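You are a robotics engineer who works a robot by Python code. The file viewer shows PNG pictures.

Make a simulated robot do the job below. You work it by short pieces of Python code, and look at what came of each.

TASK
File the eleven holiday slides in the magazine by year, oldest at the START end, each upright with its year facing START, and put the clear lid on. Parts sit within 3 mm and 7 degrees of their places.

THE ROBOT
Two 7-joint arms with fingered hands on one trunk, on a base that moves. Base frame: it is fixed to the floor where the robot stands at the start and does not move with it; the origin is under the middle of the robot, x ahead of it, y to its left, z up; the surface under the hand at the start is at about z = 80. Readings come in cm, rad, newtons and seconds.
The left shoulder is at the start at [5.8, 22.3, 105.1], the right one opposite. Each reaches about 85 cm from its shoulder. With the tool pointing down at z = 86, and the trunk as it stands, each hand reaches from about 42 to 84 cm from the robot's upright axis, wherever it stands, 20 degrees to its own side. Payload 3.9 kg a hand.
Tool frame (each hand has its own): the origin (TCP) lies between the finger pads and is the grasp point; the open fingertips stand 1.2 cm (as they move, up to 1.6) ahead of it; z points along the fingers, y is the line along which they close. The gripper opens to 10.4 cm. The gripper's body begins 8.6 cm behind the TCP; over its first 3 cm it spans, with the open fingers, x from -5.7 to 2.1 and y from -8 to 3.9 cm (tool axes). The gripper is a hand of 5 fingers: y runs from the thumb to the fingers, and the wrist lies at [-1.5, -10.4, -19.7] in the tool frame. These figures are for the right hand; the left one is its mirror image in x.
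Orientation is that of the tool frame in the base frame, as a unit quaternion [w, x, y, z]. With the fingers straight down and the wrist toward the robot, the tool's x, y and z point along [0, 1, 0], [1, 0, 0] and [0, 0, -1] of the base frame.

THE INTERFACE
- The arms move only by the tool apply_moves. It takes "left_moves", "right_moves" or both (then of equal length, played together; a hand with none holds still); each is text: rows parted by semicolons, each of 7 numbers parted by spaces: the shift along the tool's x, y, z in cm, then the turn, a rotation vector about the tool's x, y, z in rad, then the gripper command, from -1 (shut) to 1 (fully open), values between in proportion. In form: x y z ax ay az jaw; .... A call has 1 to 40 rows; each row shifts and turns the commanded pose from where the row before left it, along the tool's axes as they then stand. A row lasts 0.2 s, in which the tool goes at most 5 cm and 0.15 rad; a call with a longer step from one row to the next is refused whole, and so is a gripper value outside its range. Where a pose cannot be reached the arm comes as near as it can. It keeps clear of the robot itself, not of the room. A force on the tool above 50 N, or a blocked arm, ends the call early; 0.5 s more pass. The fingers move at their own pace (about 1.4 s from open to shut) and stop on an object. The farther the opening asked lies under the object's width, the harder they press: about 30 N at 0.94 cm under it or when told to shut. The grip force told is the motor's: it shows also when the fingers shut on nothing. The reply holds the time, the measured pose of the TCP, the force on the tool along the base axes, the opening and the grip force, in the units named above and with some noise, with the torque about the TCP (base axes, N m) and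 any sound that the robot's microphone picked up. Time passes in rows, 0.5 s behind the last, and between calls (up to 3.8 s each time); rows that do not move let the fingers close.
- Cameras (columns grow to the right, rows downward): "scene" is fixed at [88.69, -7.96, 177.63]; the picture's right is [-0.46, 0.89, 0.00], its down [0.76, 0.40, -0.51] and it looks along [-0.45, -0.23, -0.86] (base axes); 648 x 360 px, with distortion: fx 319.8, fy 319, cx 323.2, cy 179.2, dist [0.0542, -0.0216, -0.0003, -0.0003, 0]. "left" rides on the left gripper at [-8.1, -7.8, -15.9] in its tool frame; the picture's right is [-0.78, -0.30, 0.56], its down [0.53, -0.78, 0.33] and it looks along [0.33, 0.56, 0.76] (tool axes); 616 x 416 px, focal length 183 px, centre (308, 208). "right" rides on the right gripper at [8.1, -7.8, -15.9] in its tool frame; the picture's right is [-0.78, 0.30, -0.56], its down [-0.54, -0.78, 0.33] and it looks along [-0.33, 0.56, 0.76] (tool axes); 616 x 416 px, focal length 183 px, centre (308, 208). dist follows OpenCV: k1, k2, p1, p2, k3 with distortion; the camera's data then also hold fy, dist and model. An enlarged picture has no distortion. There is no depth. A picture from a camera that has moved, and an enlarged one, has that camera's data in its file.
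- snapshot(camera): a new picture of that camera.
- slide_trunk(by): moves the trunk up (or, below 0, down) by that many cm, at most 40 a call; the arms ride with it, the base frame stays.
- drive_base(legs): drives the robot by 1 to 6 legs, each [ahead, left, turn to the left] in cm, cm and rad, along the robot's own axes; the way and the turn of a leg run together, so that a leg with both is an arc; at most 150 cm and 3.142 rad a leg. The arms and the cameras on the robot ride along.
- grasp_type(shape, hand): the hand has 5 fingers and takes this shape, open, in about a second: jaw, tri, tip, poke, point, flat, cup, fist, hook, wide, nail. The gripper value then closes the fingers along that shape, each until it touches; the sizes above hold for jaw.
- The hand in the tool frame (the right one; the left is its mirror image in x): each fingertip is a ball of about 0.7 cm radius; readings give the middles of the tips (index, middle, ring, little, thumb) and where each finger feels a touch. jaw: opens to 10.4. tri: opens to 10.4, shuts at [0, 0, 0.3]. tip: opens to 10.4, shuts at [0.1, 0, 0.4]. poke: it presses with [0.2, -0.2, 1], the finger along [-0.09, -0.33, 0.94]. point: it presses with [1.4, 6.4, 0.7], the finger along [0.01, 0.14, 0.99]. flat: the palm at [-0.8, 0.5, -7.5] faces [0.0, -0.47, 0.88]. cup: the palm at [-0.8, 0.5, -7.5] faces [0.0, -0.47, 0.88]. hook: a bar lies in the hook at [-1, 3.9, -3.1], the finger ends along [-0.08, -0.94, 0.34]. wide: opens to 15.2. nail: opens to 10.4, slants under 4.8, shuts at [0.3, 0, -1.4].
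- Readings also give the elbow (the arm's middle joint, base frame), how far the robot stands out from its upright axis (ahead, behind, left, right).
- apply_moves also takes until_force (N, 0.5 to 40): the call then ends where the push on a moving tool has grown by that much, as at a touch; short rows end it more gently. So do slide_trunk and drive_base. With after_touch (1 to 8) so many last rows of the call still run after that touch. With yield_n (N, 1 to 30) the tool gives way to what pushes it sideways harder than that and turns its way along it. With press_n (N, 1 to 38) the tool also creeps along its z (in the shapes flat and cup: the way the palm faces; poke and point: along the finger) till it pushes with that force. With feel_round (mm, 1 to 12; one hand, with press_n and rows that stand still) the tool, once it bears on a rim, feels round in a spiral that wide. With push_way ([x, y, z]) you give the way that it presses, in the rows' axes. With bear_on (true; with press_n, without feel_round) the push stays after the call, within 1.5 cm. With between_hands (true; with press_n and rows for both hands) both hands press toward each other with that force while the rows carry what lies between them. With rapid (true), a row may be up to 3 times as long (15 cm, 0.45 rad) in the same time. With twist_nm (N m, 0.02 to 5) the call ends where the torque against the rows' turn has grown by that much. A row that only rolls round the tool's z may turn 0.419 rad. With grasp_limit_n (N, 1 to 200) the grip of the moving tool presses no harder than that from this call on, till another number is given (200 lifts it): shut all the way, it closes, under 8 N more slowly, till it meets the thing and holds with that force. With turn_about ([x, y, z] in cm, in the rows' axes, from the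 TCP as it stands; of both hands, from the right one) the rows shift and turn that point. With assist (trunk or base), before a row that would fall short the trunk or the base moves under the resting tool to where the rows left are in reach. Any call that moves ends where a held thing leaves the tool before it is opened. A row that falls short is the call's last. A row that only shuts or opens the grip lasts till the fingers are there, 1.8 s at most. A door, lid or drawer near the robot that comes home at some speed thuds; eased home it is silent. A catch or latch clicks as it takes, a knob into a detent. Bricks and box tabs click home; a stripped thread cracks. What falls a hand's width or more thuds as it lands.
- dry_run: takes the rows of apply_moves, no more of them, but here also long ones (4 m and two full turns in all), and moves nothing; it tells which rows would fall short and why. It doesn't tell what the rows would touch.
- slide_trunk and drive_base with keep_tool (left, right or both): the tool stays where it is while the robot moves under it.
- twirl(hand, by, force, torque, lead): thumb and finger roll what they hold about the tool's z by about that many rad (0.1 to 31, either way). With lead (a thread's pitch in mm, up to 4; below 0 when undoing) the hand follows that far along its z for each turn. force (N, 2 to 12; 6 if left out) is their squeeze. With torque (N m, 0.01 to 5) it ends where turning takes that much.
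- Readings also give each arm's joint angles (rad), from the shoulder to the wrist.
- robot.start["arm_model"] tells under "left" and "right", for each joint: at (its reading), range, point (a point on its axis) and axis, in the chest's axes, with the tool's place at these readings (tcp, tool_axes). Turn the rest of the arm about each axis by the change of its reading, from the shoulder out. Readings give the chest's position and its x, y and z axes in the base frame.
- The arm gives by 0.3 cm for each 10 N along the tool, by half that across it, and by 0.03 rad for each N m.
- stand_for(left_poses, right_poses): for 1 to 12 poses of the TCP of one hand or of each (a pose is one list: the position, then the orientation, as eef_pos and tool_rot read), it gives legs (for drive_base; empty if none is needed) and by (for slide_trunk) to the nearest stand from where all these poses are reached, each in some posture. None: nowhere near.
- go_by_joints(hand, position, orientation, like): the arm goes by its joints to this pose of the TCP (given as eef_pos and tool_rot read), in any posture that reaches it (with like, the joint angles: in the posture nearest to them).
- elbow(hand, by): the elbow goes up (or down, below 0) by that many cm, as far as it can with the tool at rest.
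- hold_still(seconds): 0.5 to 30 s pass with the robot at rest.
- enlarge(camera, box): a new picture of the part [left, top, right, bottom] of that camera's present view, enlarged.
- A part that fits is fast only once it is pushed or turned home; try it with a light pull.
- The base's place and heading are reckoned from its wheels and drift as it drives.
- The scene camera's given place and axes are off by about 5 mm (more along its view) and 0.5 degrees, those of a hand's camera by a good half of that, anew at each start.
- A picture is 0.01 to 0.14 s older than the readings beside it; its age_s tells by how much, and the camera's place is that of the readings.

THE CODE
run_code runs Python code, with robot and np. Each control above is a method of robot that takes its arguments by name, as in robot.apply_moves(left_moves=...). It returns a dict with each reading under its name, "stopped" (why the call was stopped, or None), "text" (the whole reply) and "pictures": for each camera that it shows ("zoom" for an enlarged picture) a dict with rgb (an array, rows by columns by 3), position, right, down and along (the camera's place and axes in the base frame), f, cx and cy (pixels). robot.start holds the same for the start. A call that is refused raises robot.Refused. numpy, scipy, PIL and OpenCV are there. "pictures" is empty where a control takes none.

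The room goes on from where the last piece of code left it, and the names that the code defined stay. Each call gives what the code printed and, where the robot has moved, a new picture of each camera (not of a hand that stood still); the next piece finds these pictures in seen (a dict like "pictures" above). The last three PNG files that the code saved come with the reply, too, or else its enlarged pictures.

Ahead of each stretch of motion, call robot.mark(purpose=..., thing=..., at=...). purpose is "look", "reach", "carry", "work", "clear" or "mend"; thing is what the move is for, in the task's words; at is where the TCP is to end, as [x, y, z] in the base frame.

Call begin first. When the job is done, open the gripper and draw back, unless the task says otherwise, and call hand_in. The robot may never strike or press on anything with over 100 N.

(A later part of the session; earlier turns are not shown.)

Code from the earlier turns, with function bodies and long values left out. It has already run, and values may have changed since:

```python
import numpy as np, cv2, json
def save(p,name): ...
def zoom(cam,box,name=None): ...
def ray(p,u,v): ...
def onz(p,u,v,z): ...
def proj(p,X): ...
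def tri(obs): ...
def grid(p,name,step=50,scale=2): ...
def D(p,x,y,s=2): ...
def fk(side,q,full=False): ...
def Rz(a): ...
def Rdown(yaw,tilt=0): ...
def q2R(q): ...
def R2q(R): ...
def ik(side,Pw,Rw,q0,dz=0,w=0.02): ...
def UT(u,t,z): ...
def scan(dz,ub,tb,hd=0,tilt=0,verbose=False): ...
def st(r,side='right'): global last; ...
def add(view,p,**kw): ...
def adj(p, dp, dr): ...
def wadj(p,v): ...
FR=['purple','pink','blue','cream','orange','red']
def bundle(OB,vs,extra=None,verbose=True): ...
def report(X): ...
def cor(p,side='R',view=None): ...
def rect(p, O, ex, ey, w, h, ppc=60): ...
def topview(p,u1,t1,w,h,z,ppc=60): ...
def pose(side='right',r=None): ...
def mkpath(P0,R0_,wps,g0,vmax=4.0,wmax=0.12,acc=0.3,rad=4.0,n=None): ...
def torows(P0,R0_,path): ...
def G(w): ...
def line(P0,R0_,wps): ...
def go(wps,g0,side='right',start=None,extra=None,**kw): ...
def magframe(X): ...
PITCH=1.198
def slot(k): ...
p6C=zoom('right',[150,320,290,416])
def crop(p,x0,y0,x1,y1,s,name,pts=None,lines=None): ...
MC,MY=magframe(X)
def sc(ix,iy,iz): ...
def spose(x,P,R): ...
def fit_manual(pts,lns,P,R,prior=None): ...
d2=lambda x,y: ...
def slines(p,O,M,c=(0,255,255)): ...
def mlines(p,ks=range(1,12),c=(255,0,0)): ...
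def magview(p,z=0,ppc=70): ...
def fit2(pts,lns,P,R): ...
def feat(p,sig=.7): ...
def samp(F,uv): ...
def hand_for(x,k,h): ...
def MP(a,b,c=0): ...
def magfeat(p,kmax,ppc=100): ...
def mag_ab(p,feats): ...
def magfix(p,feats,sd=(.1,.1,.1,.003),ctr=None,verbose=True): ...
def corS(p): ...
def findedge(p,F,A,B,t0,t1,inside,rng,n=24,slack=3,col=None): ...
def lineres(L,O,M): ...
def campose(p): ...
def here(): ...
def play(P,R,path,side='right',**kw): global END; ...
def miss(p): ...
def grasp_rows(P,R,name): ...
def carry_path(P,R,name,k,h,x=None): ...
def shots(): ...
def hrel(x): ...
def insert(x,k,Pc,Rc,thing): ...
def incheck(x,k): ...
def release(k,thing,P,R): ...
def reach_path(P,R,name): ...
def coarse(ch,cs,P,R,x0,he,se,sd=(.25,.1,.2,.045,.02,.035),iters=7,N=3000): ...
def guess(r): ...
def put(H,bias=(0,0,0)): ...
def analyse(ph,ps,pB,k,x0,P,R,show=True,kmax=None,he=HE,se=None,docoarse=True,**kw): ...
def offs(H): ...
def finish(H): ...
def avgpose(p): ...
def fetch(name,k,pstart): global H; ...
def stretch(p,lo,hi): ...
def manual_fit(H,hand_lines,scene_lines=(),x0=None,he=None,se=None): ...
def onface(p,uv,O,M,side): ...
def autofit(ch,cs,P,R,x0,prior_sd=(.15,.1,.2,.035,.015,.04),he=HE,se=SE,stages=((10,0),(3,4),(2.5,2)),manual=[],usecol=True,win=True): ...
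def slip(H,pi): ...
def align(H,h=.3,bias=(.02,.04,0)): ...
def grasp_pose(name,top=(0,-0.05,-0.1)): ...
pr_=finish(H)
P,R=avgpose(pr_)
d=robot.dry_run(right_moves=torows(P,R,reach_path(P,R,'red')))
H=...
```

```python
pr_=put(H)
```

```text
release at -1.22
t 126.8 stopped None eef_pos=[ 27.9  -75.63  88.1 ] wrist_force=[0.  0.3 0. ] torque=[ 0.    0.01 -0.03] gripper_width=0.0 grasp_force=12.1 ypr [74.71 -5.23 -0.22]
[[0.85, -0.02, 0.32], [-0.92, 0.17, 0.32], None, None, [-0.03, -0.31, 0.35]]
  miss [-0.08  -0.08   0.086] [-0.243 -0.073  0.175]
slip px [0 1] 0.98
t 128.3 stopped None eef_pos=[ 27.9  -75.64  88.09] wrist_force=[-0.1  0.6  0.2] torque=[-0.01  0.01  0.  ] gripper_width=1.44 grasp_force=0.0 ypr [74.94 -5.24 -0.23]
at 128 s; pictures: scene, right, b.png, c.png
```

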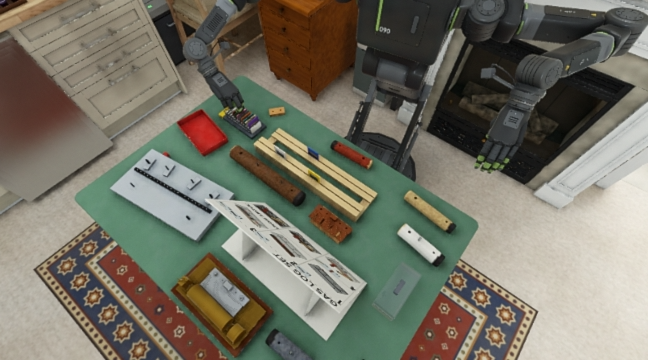

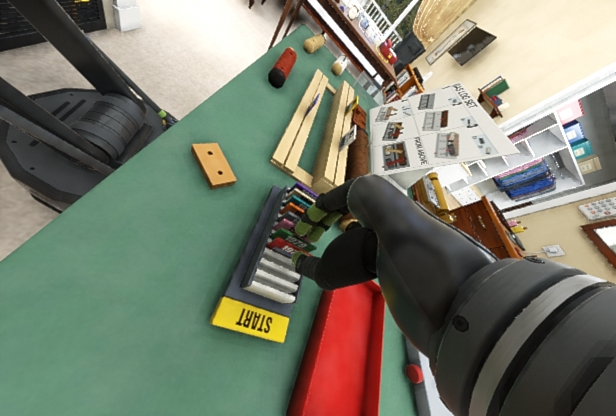

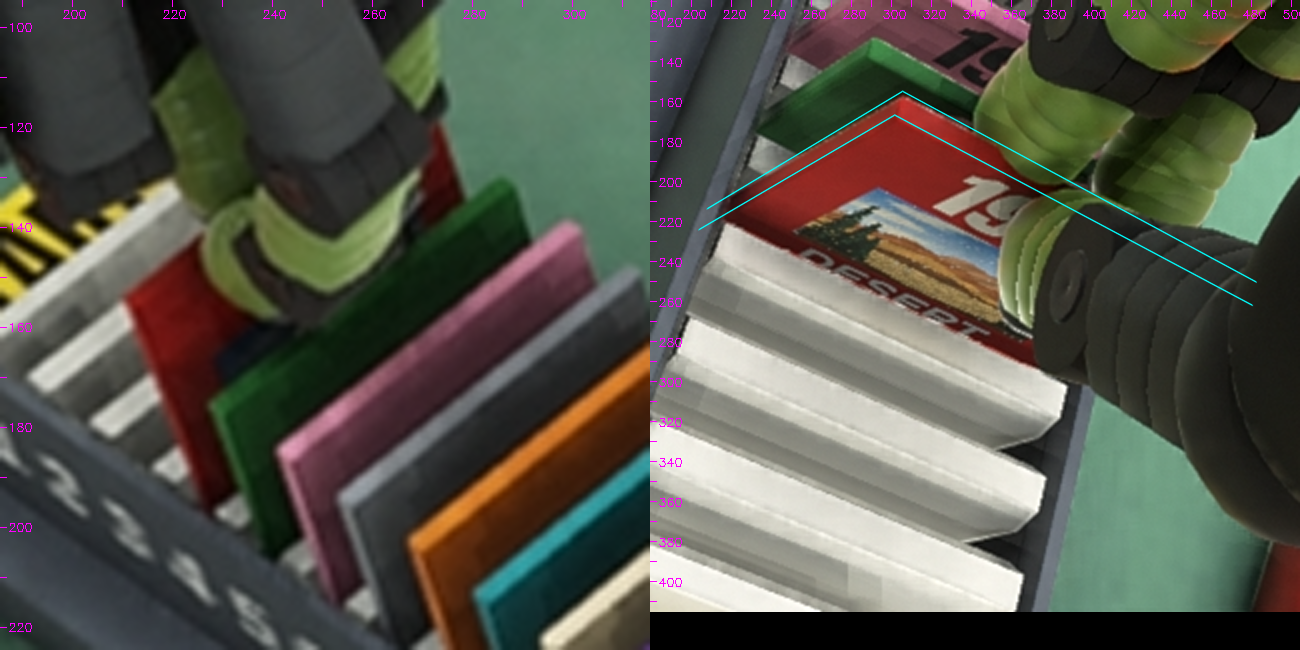

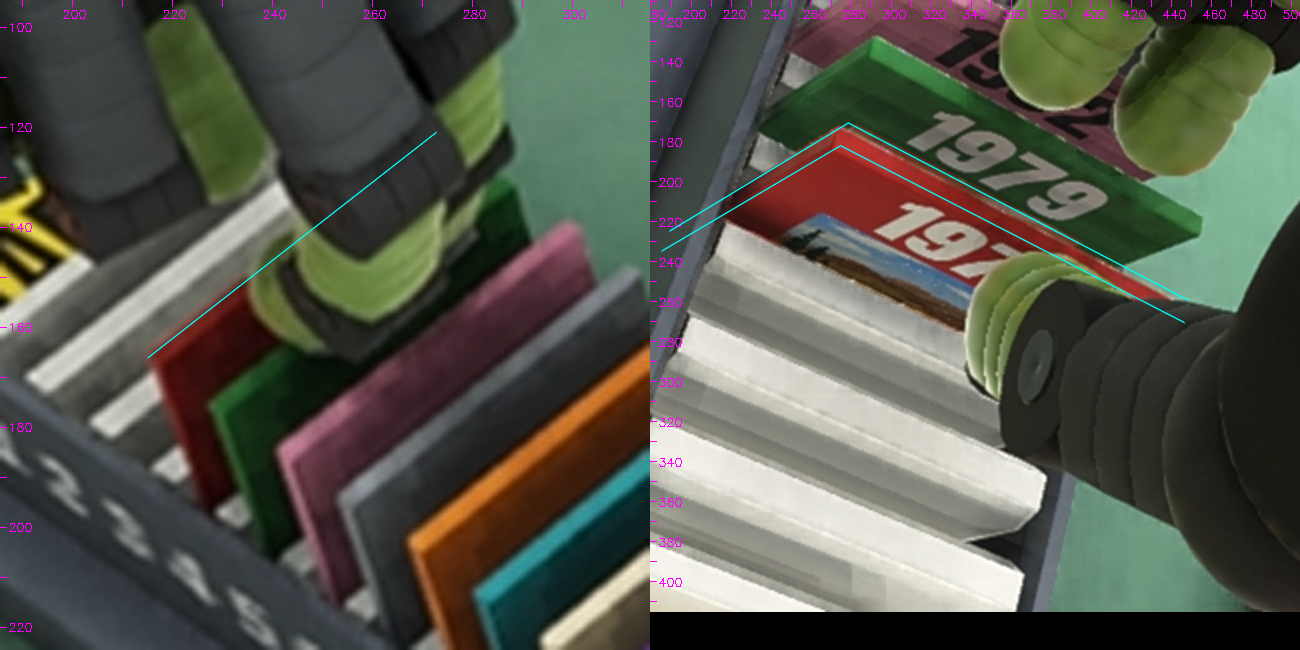

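```python
XIN=np.r_[-0.03,-.15,-.2,np.radians([4.5,0.4,-1.5])]
def carry_path(P,R,name,k,h,x=None):
    Ph,Rh=hand_for(XIN if x is None else x,k,h+.1)
    zt=92.8 if name in FR else 95.9
    up=P.copy();up[2]=zt
    ov=Ph.copy();ov[2]=93.8
    w=[(P+[0,0,1.4],R,-1,(.2,.2)),(up,R,-1,(1.5,2.0)),(ov,Rh,-1,(5,1.6)),(Ph,Rh,-1)]
    return mkpath(P,R,w,-1,vmax=3.4,wmax=.13,acc=.2)+[(Ph,Rh,-1)]
H=fetch('white',3,pr_)
crop(H['ph'],190,135,400,315,5,'c.png');
```

```text
t 134.5 stopped None eef_pos=[ 38.05 -50.86  88.96] wrist_force=[-0.1  0.1  0.9] torque=[-0.01  0.03 -0.02] gripper_width=0.0 grasp_force=12.1 ypr [-11.61  -4.83  -0.24]
[[0.9, 0.38, 0.38], [-0.89, 0.42, 0.39], [-2.45, -0.63, -6.45], [-3.64, -0.59, -6.98], [-0.03, -0.85, 0.28]] [[0.88, -0.17, 0.37], [-0.76, -0.09, 0.27], None, None, [0.01, -0.38, 0.31]]
  miss [ 0.01   0.174 -0.041] [-0.245 -0.305  0.057]
t 138.7 stopped None eef_pos=[ 27.89 -77.01  89.5 ] wrist_force=[-0.3  0.6  0.3] torque=[ 0.02  0.01 -0.04] gripper_width=0.0 grasp_force=12.1 ypr [76.55 -4.39 -0.06]
[[0.9, 0.38, 0.38], [-0.86, 0.45, 0.37], [-2.48, -0.55, -6.51], [-3.68, -0.51, -7.09], [-0.02, -0.79, 0.26]] [[0.9, -0.08, 0.37], [-0.8, -0.07, 0.26], None, None, [0.13, -0.37, 0.33]]
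  miss [ 0.131 -0.204 -0.191] [-0.227  0.262 -0.36 ]
magfix [0.156 0.095 0.063] -0.01 deg n 6 rms 0.004
coarse [-0.114 -0.159 -0.205] [ 5.095 -0.942 -1.401] score 2.30
edge res [ 0.  -0.1  0.7  0.2  0.4  0.2  0.3  0.2 -1.3 -1.2 -0.   0.5  0.2 -0.2  0.4  0.1  0.  -0.  -0.7 -0.9 -0.2 -0.2  0.5  0.5]
in hand [-0.126 -0.162 -0.206] [ 4.824 -1.123 -1.738]
bottom rel slot [-0.069 -0.513  0.678] tilt(x,y,z) [ 0.109 -1.301 -0.546]
at 139 s; pictures: scene, right, b.png, a.png, c.png
```

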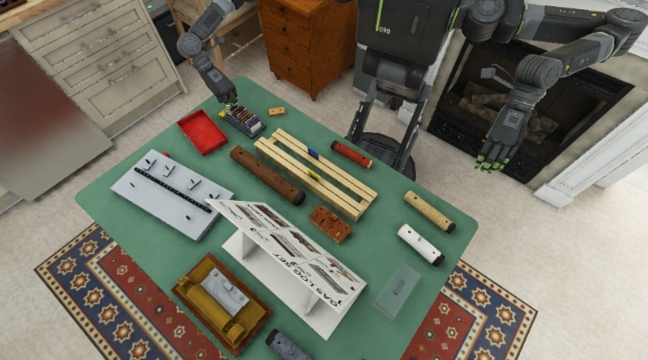

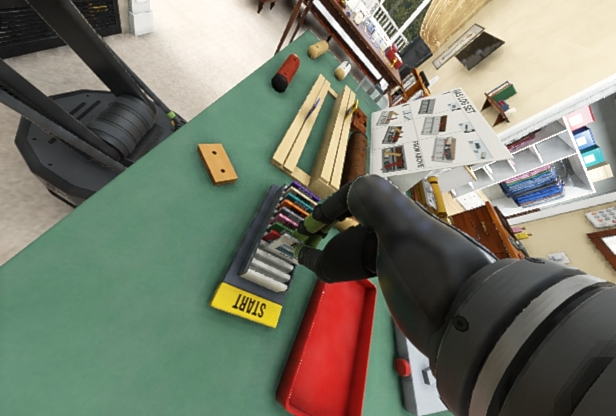

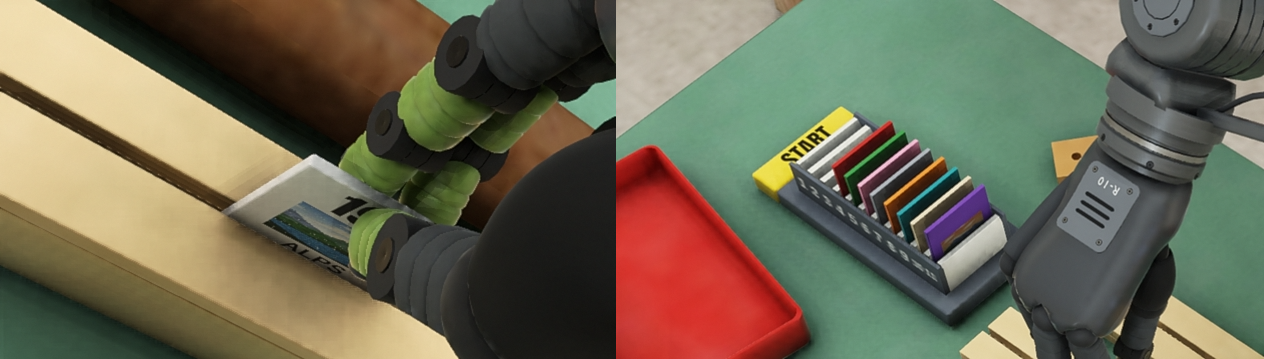

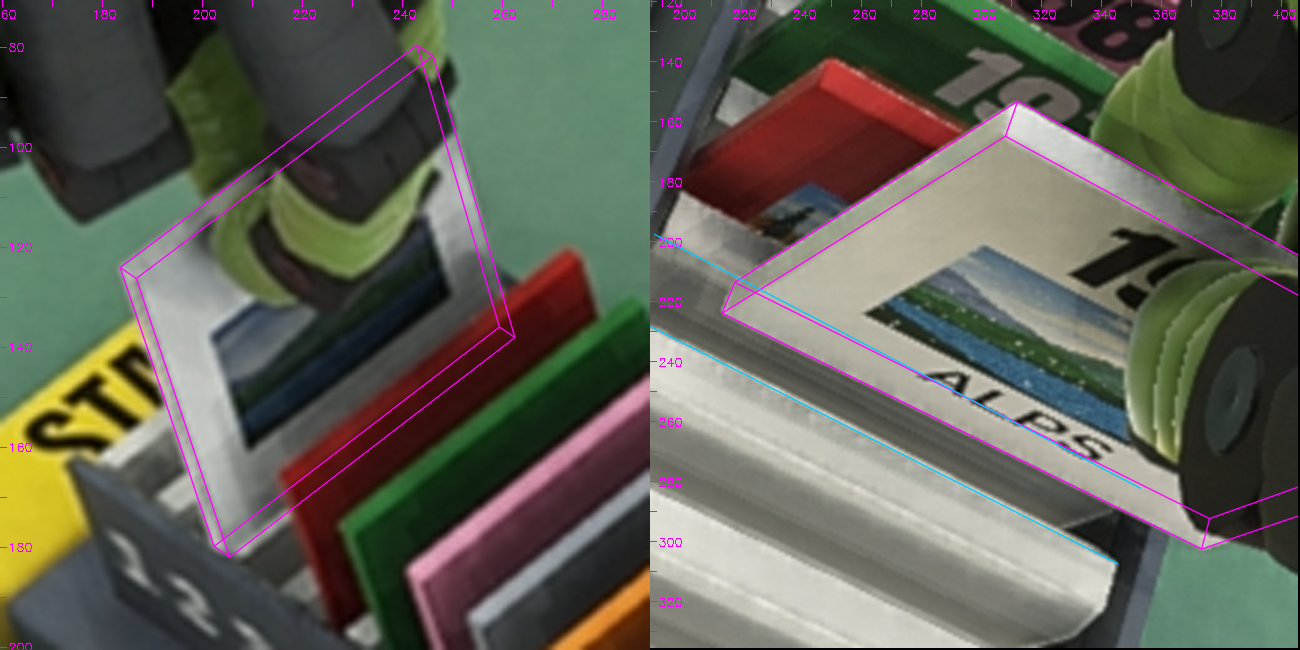

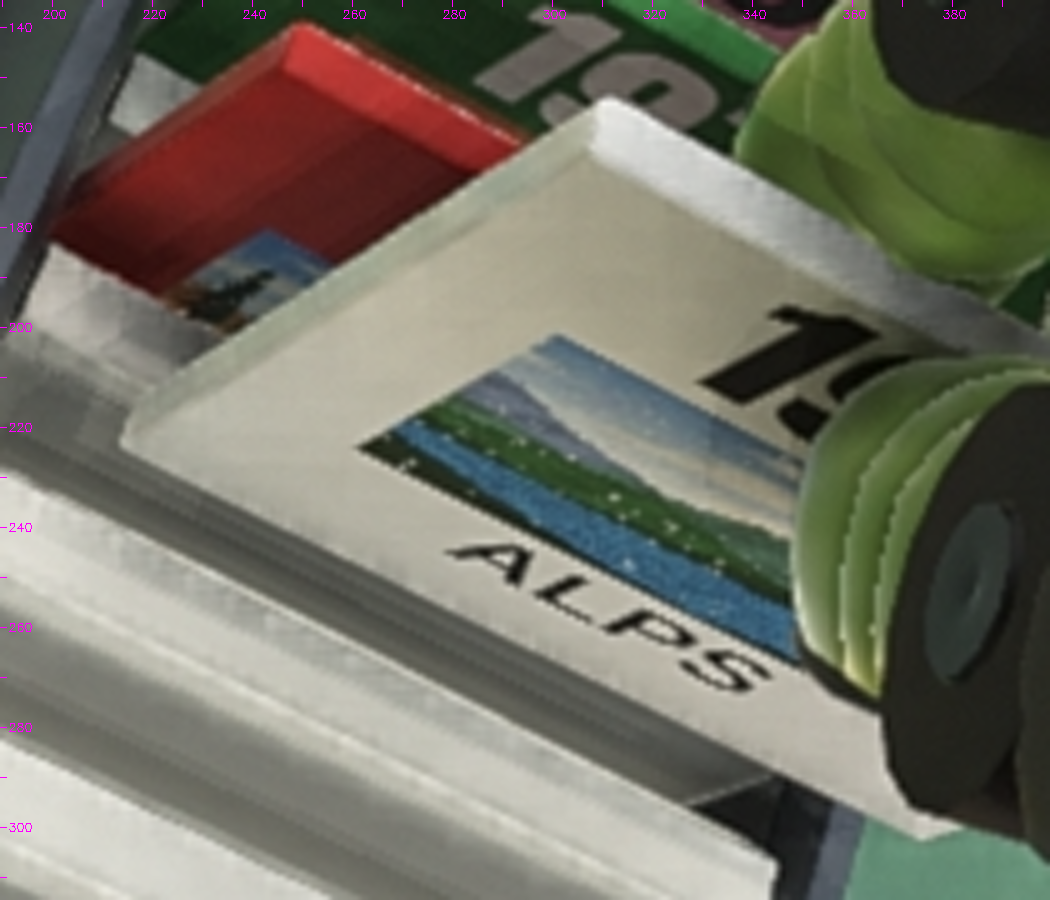

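```python
pr_=finish(H)
```

```text
t 139.5 stopped None eef_pos=[ 27.58 -76.67  89.36] wrist_force=[-1.1  0.  -0.7] torque=[ 0.01  0.01 -0.02] gripper_width=0.0 grasp_force=11.7 ypr [75.8  -4.58  1.26]
  miss [-0.077 -0.017 -0.079] [0.046 0.091 0.228]
slip px [0 0] 1.0
magfix [0.068 0.06  0.048] 0.01 deg n 6 rms 0.003
offsets [0.036 0.028 0.269] [0.047 0.112 0.209]
release at -1.19
t 141.0 stopped None eef_pos=[ 27.54 -76.74  87.78] wrist_force=[0.2 0.4 0. ] torque=[0.01 0.02 0.  ] gripper_width=0.0 grasp_force=12.0 ypr [75.8  -4.58  1.26]
[[0.87, -0.07, 0.44], [-0.99, 0.0, 0.29], None, None, [0.11, -0.36, 0.27]]
  miss [-0.171  0.02   0.006] [0.028 0.023 0.182]
slip px [1 0] 0.98
t 142.8 stopped None eef_pos=[ 27.53 -76.73  87.78] wrist_force=[ 0.1 -0.5  0.5] torque=[-0.01  0.   -0.03] gripper_width=1.44 grasp_force=0.1 ypr [75.8  -4.58  1.26]
at 143 s; pictures: scene, right, a.png, b.png, c.png
```

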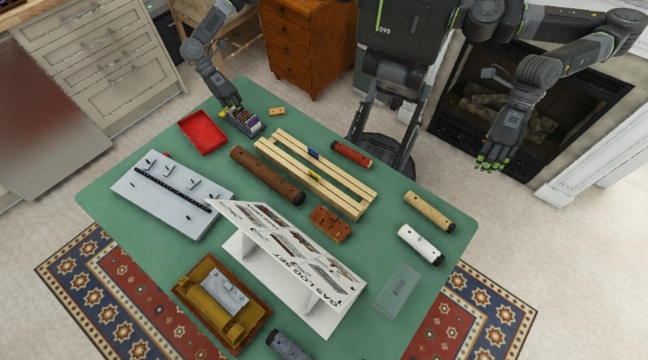

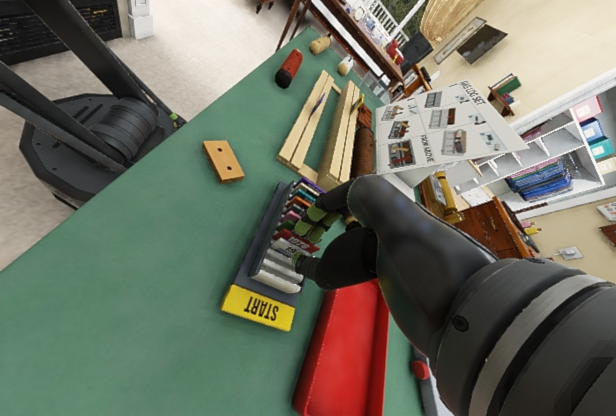

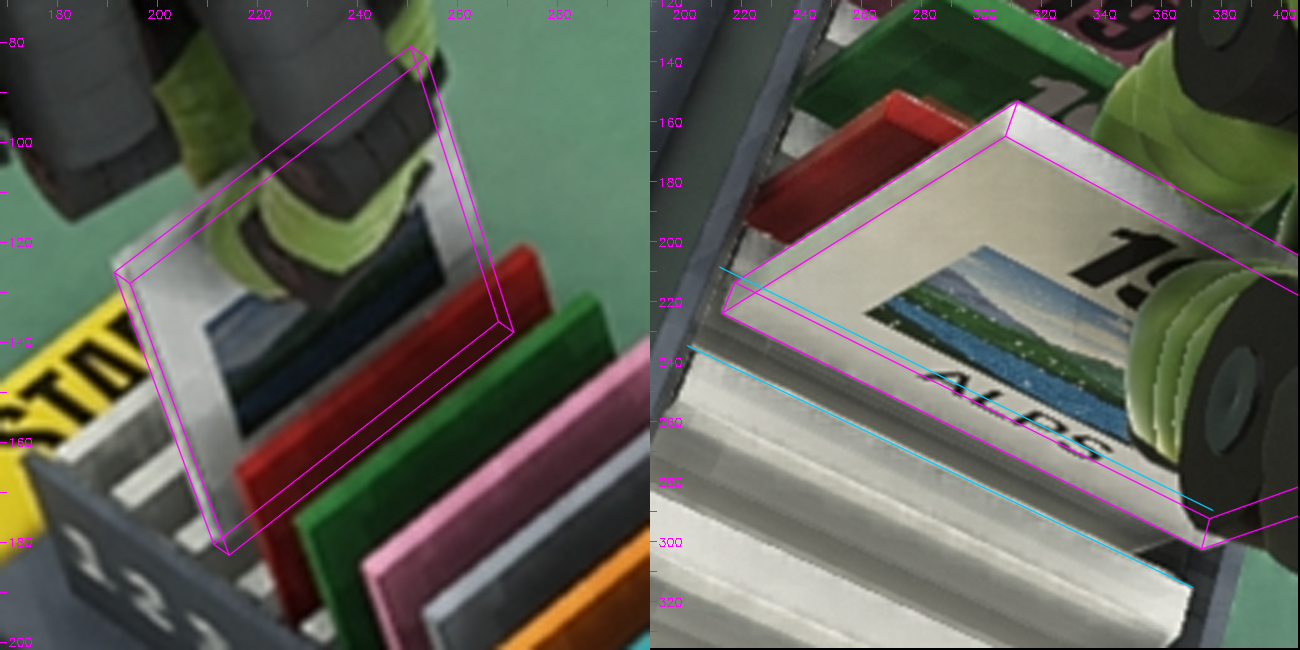

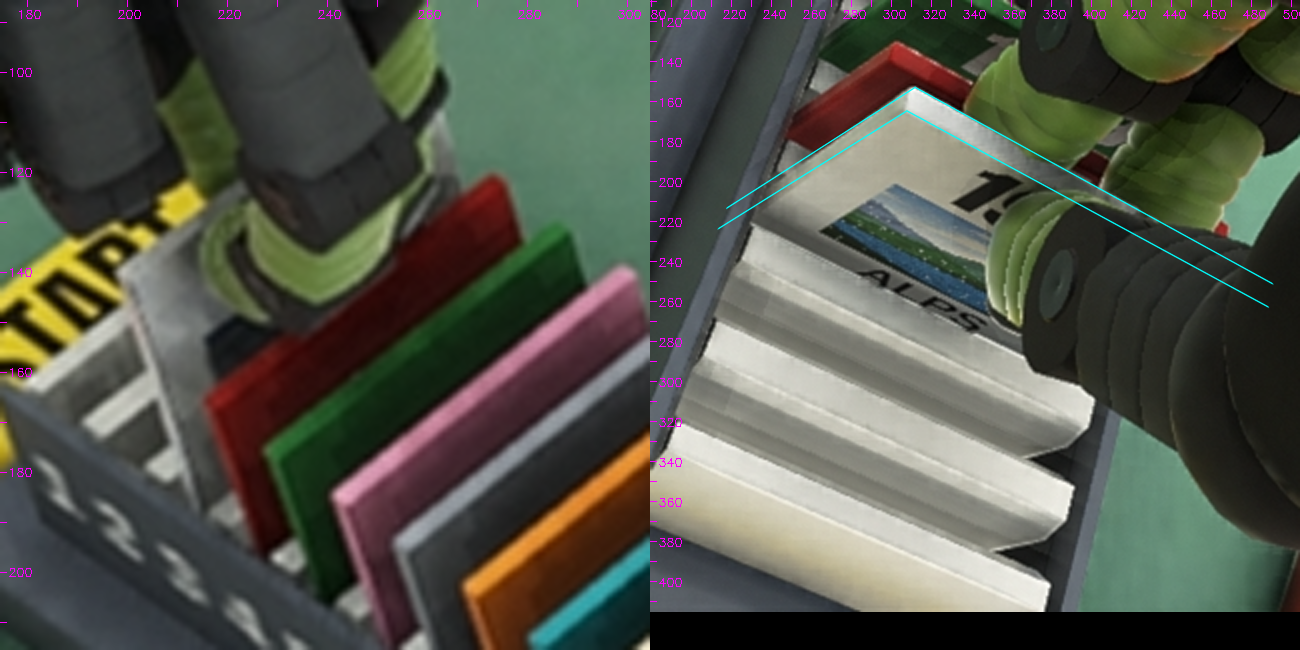

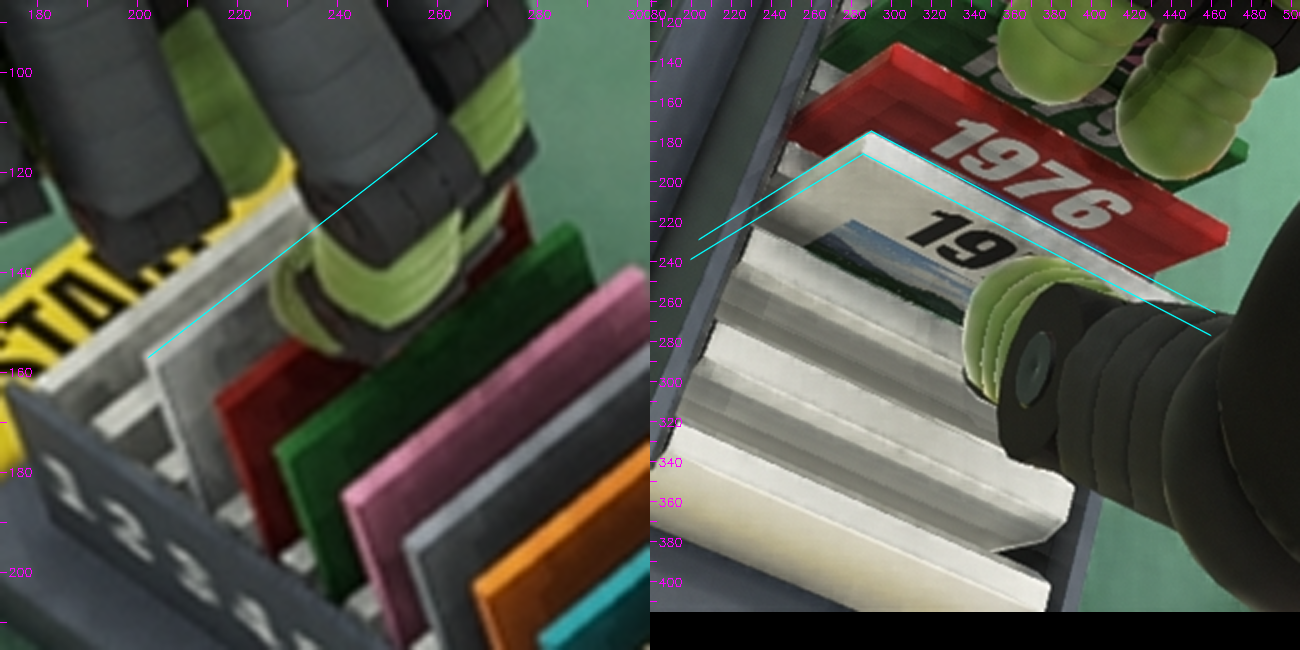

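```python
H=fetch('blue',2,pr_)
def endview(H):
    P,R=campose(H['ph']);k=H['k']
    v,app,ctr=magfix(cor(H['pB']),magfeat(cor(H['pB']),max(k-1,1)),sd=(.15,.15,.15,.003),ctr=P.copy(),verbose=False)
    e1=Rz(MY)@[1,0,0];e2=Rz(MY)@[0,1,0];ims=[]
    for p in (app(cor(H['pB']),v),cor(p6C,'R','R6')):
        im=rect(p,MP(-4,-3.5),-e1,e2,4,7,110).copy()
        for j in(1,2,3):
            for s in(-.23,.23):
                x=int((-4-((j-6.5)*PITCH+s))*110);cv2.line(im,(x,60),(x,130),(255,0,0),1);cv2.line(im,(x,330),(x,420),(255,0,0),1)
        for b in(-2.58,2.58,-2.95,2.95): y=int((b+3.5)*110);cv2.line(im,(0,y),(440,y),(255,0,255),1)
        ims.append(im)
    save(np.hstack(ims),'c.png')
endview(H)
```

```text
t 148.5 stopped None eef_pos=[ 31.25 -41.55  85.91] wrist_force=[-0.4 -0.8  0.5] torque=[ 0.03 -0.01  0.01] gripper_width=0.0 grasp_force=11.9 ypr [-11.63  -4.87   0.17]
[[0.81, 0.3, 0.37], [-0.77, 0.48, 0.33], [-2.52, -0.73, -6.17], [-3.6, -0.83, -6.84], [0.02, -0.87, 0.27]] [[0.79, -0.12, 0.4], [-0.76, 0.01, 0.24], None, None, [0.02, -0.31, 0.33]]
  miss [-0.045  0.269  0.078] [-0.266  0.194  0.023]
t 153.7 stopped None eef_pos=[ 27.76 -78.08  89.86] wrist_force=[-0.7  0.1  1. ] torque=[ 0.01  0.02 -0.02] gripper_width=0.0 grasp_force=12.0 ypr [76.33 -4.19 -0.31]
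[[0.81, 0.3, 0.37], [-0.77, 0.48, 0.33], [-2.45, -0.41, -6.62], [-3.7, -0.47, -7.04], [-0.11, -0.88, 0.35]] [[0.76, 0.0, 0.45], [-0.84, 0.05, 0.25], None, None, [0.04, -0.38, 0.26]]
  miss [ 0.127 -0.035  0.091] [ 0.258 -0.104 -0.012]
magfix [ 0.133 -0.011  0.059] 0.00 deg n 3 rms 0.001
coarse [-0.192 -0.133 -0.284] [ 5.894  0.284 -6.909] score 2.86
edge res [ 0.   0.4  1.6 -0.2 -0.1 -2.7 -0.5  0.   0.5  0.6 -1.7 -0.7 -0.9 -0.7 -0.5 -0.4 -0.1  1.5 -1.2 -0.5 -1.7  0.8 -0.5  0.3]
in hand [-0.283 -0.217 -0.153] [ 4.028 -0.254 -2.92 ]
bottom rel slot [-0.041 -0.585  0.901] tilt(x,y,z) [-0.195 -0.81  -1.403]
at 154 s; pictures: scene, right, b.png, a.png, c.png
```

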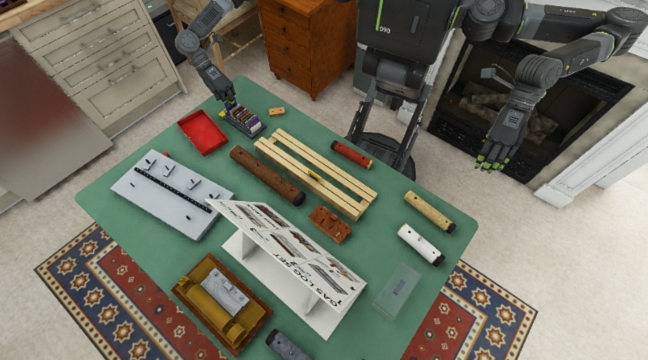

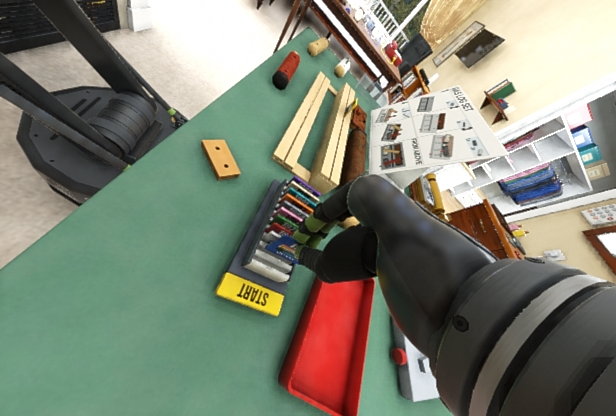

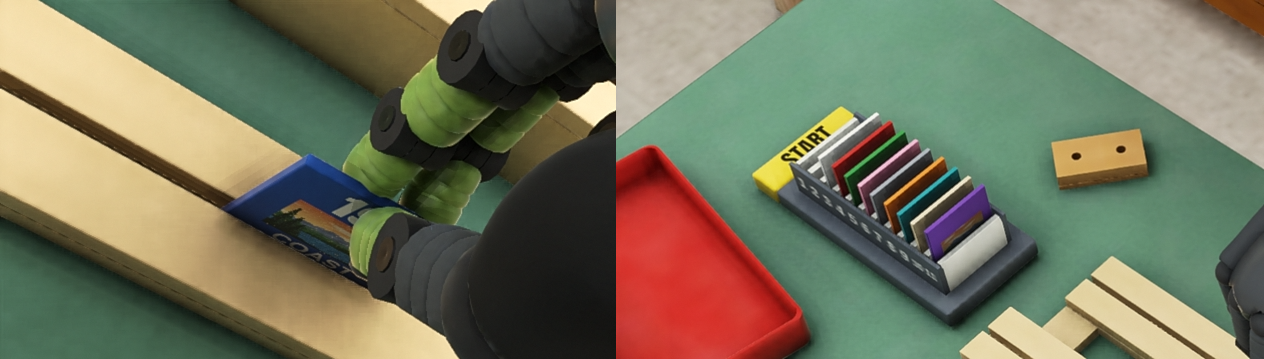

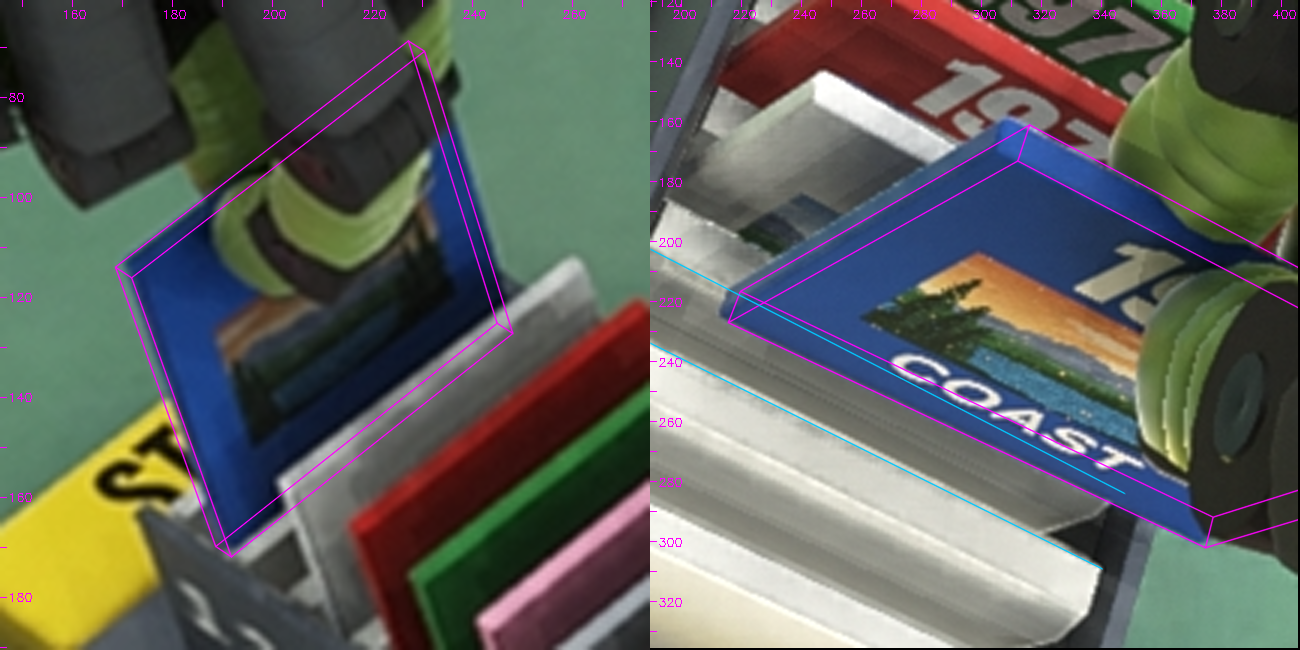

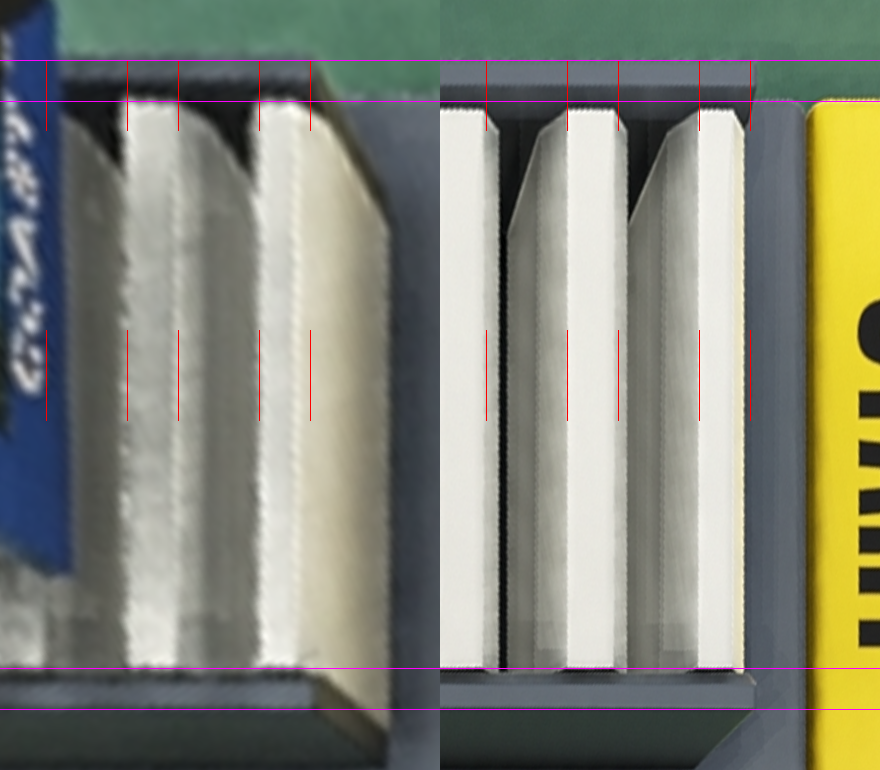

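```python
P,R=campose(H['ph'])
x0=H['x']+np.r_[.13,.03,-.05,0.005,0,0]
H['x'],H['Pc'],H['Rc']=analyse(H['ph'],H['ps'],H['pB'],2,x0,P,R,kmax=1,docoarse=False,usecol=False)
```

```text
magfix [ 0.133 -0.011  0.059] 0.00 deg n 3 rms 0.001
edge res [ 0.1  0.5  1.2 -0.4 -0.   0.2  0.1 -0.1  0.2  0.4  0.   0.1  0.5  0.2 -0.1 -0.4 -0.5  2.  -0.6 -0.9  0.1  0.  -0.   0. ]
in hand [-0.129 -0.221 -0.13 ] [ 3.852 -1.049 -2.545]
bottom rel slot [-0.025 -0.499  0.879] tilt(x,y,z) [-0.363 -1.593 -1.   ]
at 154 s; pictures: a.png
```

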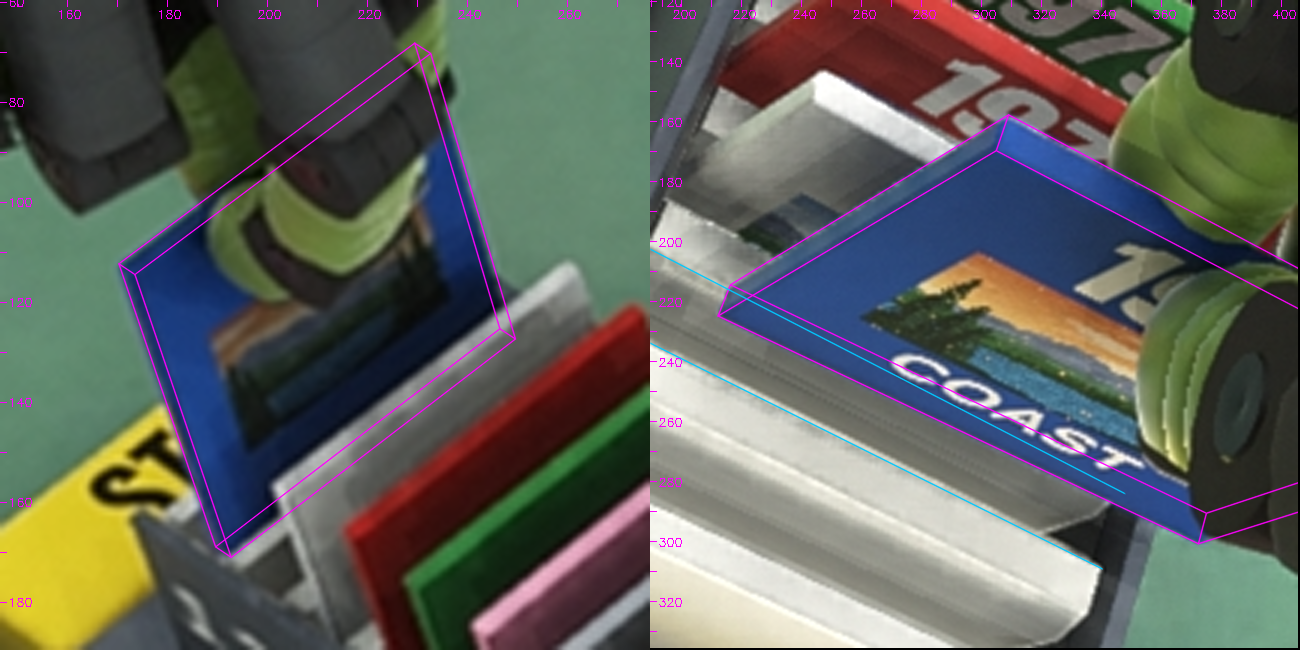

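```python
pr_=finish(H)
```

```text
t 154.5 stopped None eef_pos=[ 27.28 -77.99  89.44] wrist_force=[ 0.6 -0.2 -0.1] torque=[-0.02  0.01 -0.01] gripper_width=0.0 grasp_force=12.0 ypr [75.23 -3.99  1.33]
  miss [-0.081 -0.088  0.002] [-0.292  0.189  0.058]
slip px [0 0] 1.0
magfix [ 0.123 -0.022  0.053] 0.02 deg n 3 rms 0.004
offsets [-0.073 -0.049  0.354] [-0.299  0.18   0.033]
release at -1.22
t 156.0 stopped None eef_pos=[ 27.44 -77.94  87.74] wrist_force=[-0.3 -0.1  0.2] torque=[ 0.03 -0.02  0.01] gripper_width=0.0 grasp_force=11.9 ypr [75.13 -3.92  0.97]
[[0.87, -0.15, 0.43], [-0.81, 0.02, 0.33], None, None, [-0.06, -0.35, 0.32]]
  miss [-0.018 -0.027 -0.08 ] [-0.067 -0.132  0.088]
slip px [ 0 -1] 0.97
t 157.6 stopped None eef_pos=[ 27.43 -77.96  87.76] wrist_force=[-0.3 -0.4  0.5] torque=[ 0.02  0.   -0.02] gripper_width=1.45 grasp_force=0.1 ypr [75.02 -3.8   0.96]
at 158 s; pictures: scene, right, a.png, b.png, c.png
```

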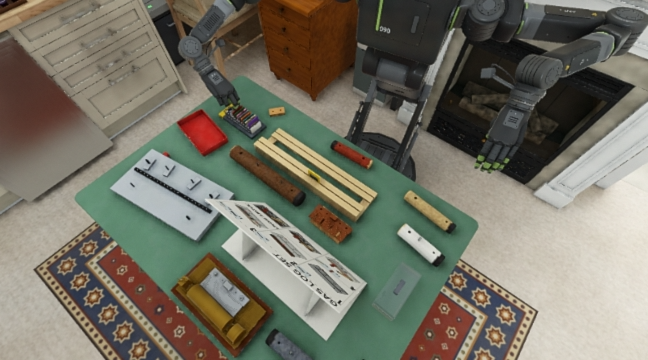

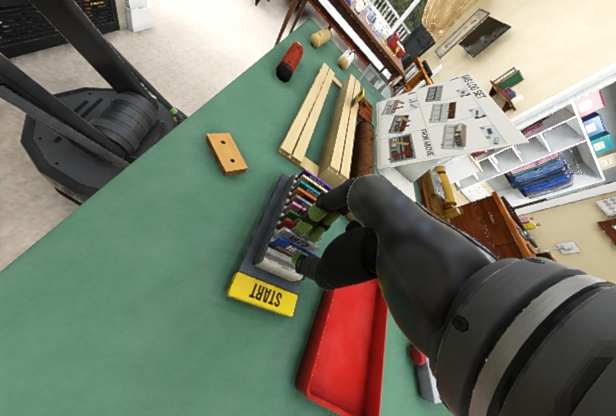

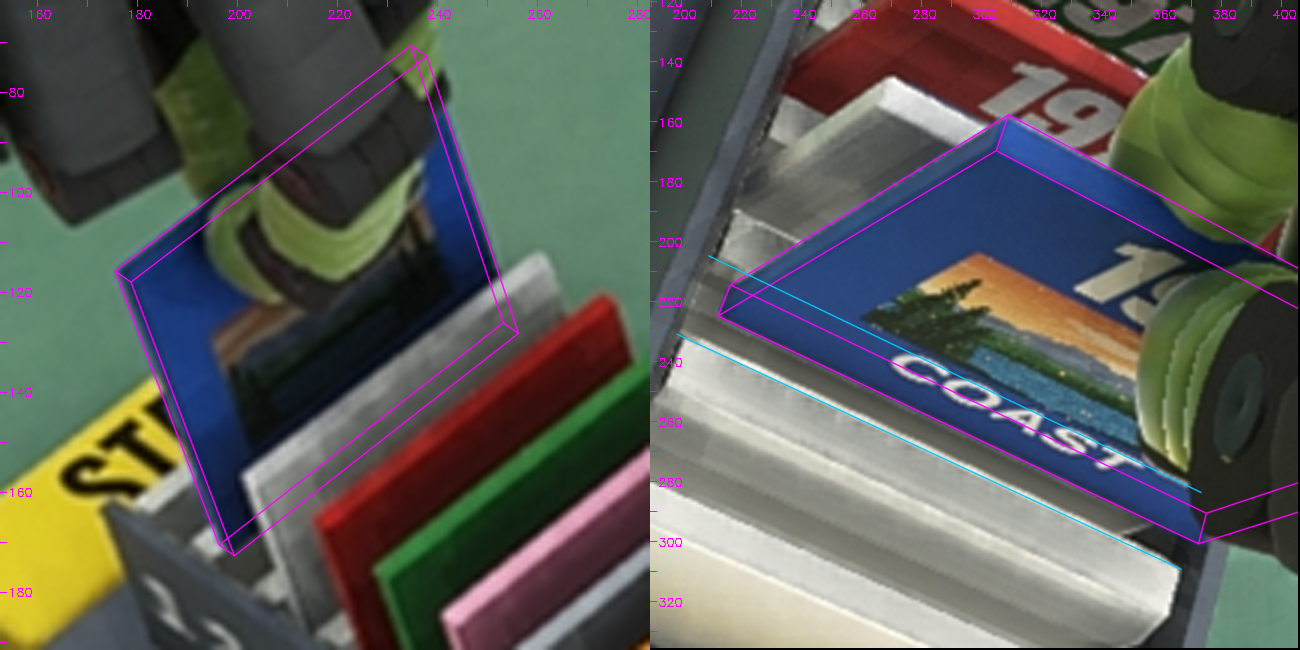

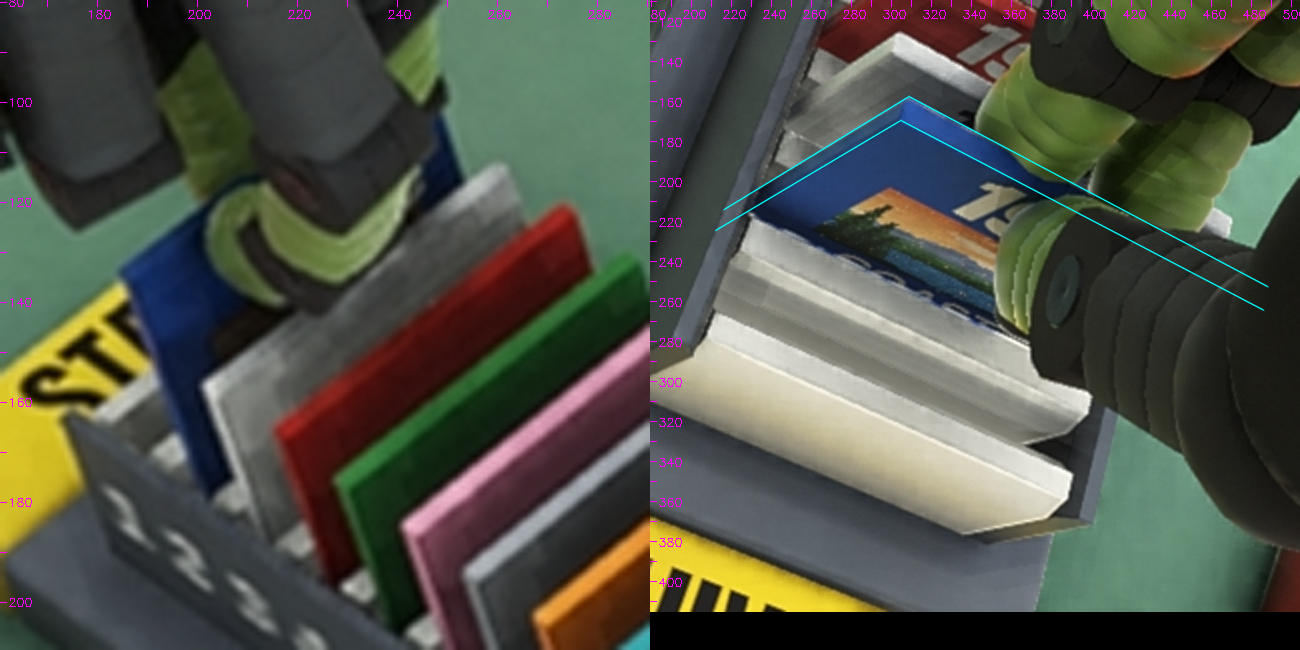

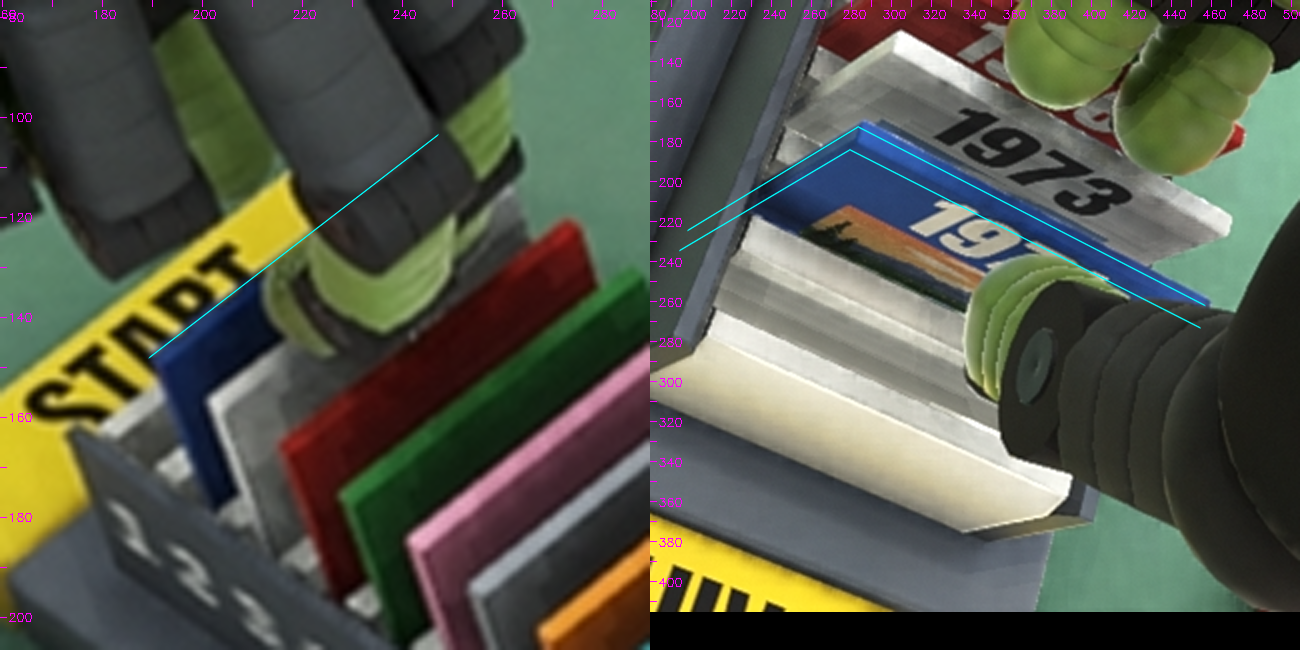

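```python
XIN=np.r_[-0.2,-.17,-.2,np.radians([4.4,-0.5,-1.5])]
H=fetch('yellow',1,pr_)
if H: endview(H)
```

```text
t 163.3 stopped None eef_pos=[ 41.   -35.98  88.73] wrist_force=[ 0.9 -0.1 -0.6] torque=[-0.01 -0.02  0.01] gripper_width=0.0 grasp_force=12.1 ypr [-11.36  -4.6   -0.36]
[[0.93, 0.59, 0.56], [-0.84, 0.55, 0.4], [-2.49, -0.69, -6.04], [-3.62, -0.81, -6.62], [-0.01, -0.8, 0.31]] [[0.94, 0.04, 0.4], [-0.88, -0.03, 0.33], None, None, [0.0, -0.29, 0.23]]
  miss [-0.076  0.21  -0.319] [ 0.048 -0.389 -0.188]
t 167.9 stopped None eef_pos=[ 27.09 -78.87  89.84] wrist_force=[ 0.4 -0.7 -0.3] torque=[-0.01 -0.03  0.  ] gripper_width=0.0 grasp_force=11.5 ypr [76.17 -4.64  0.79]
[[0.86, 0.48, 0.45], [-0.88, 0.51, 0.43], [-2.52, -0.47, -6.41], [-3.69, -0.57, -7.01], [0.09, -0.82, 0.33]] [[0.77, 0.0, 0.39], [-0.86, -0.02, 0.38], None, None, [0.1, -0.27, 0.42]]
  miss [0.072 0.084 0.105] [-0.296  0.157  0.043]
magfix [0.07  0.249 0.075] 0.00 deg n 3 rms 0.001
coarse [-0.058 -0.126 -0.354] [4.883 0.622 0.826] score 3.13
edge res [ 0.5  0.5  1.2 -0.3 -0.1  0.6  0.   0.6  1.   1.2  1.5  0.1  0.9  1.1 -0.8 -1.1 -0.2 -0.2 -1.2 -0.9  0.3  0.2  0.3  0.3]
in hand [-0.002 -0.178 -0.51 ] [4.99  1.682 0.694]
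bottom rel slot [0.306 0.337 1.294] tilt(x,y,z) [0.274 2.429 2.131]
at 168 s; pictures: scene, right, b.png, a.png, c.png
```

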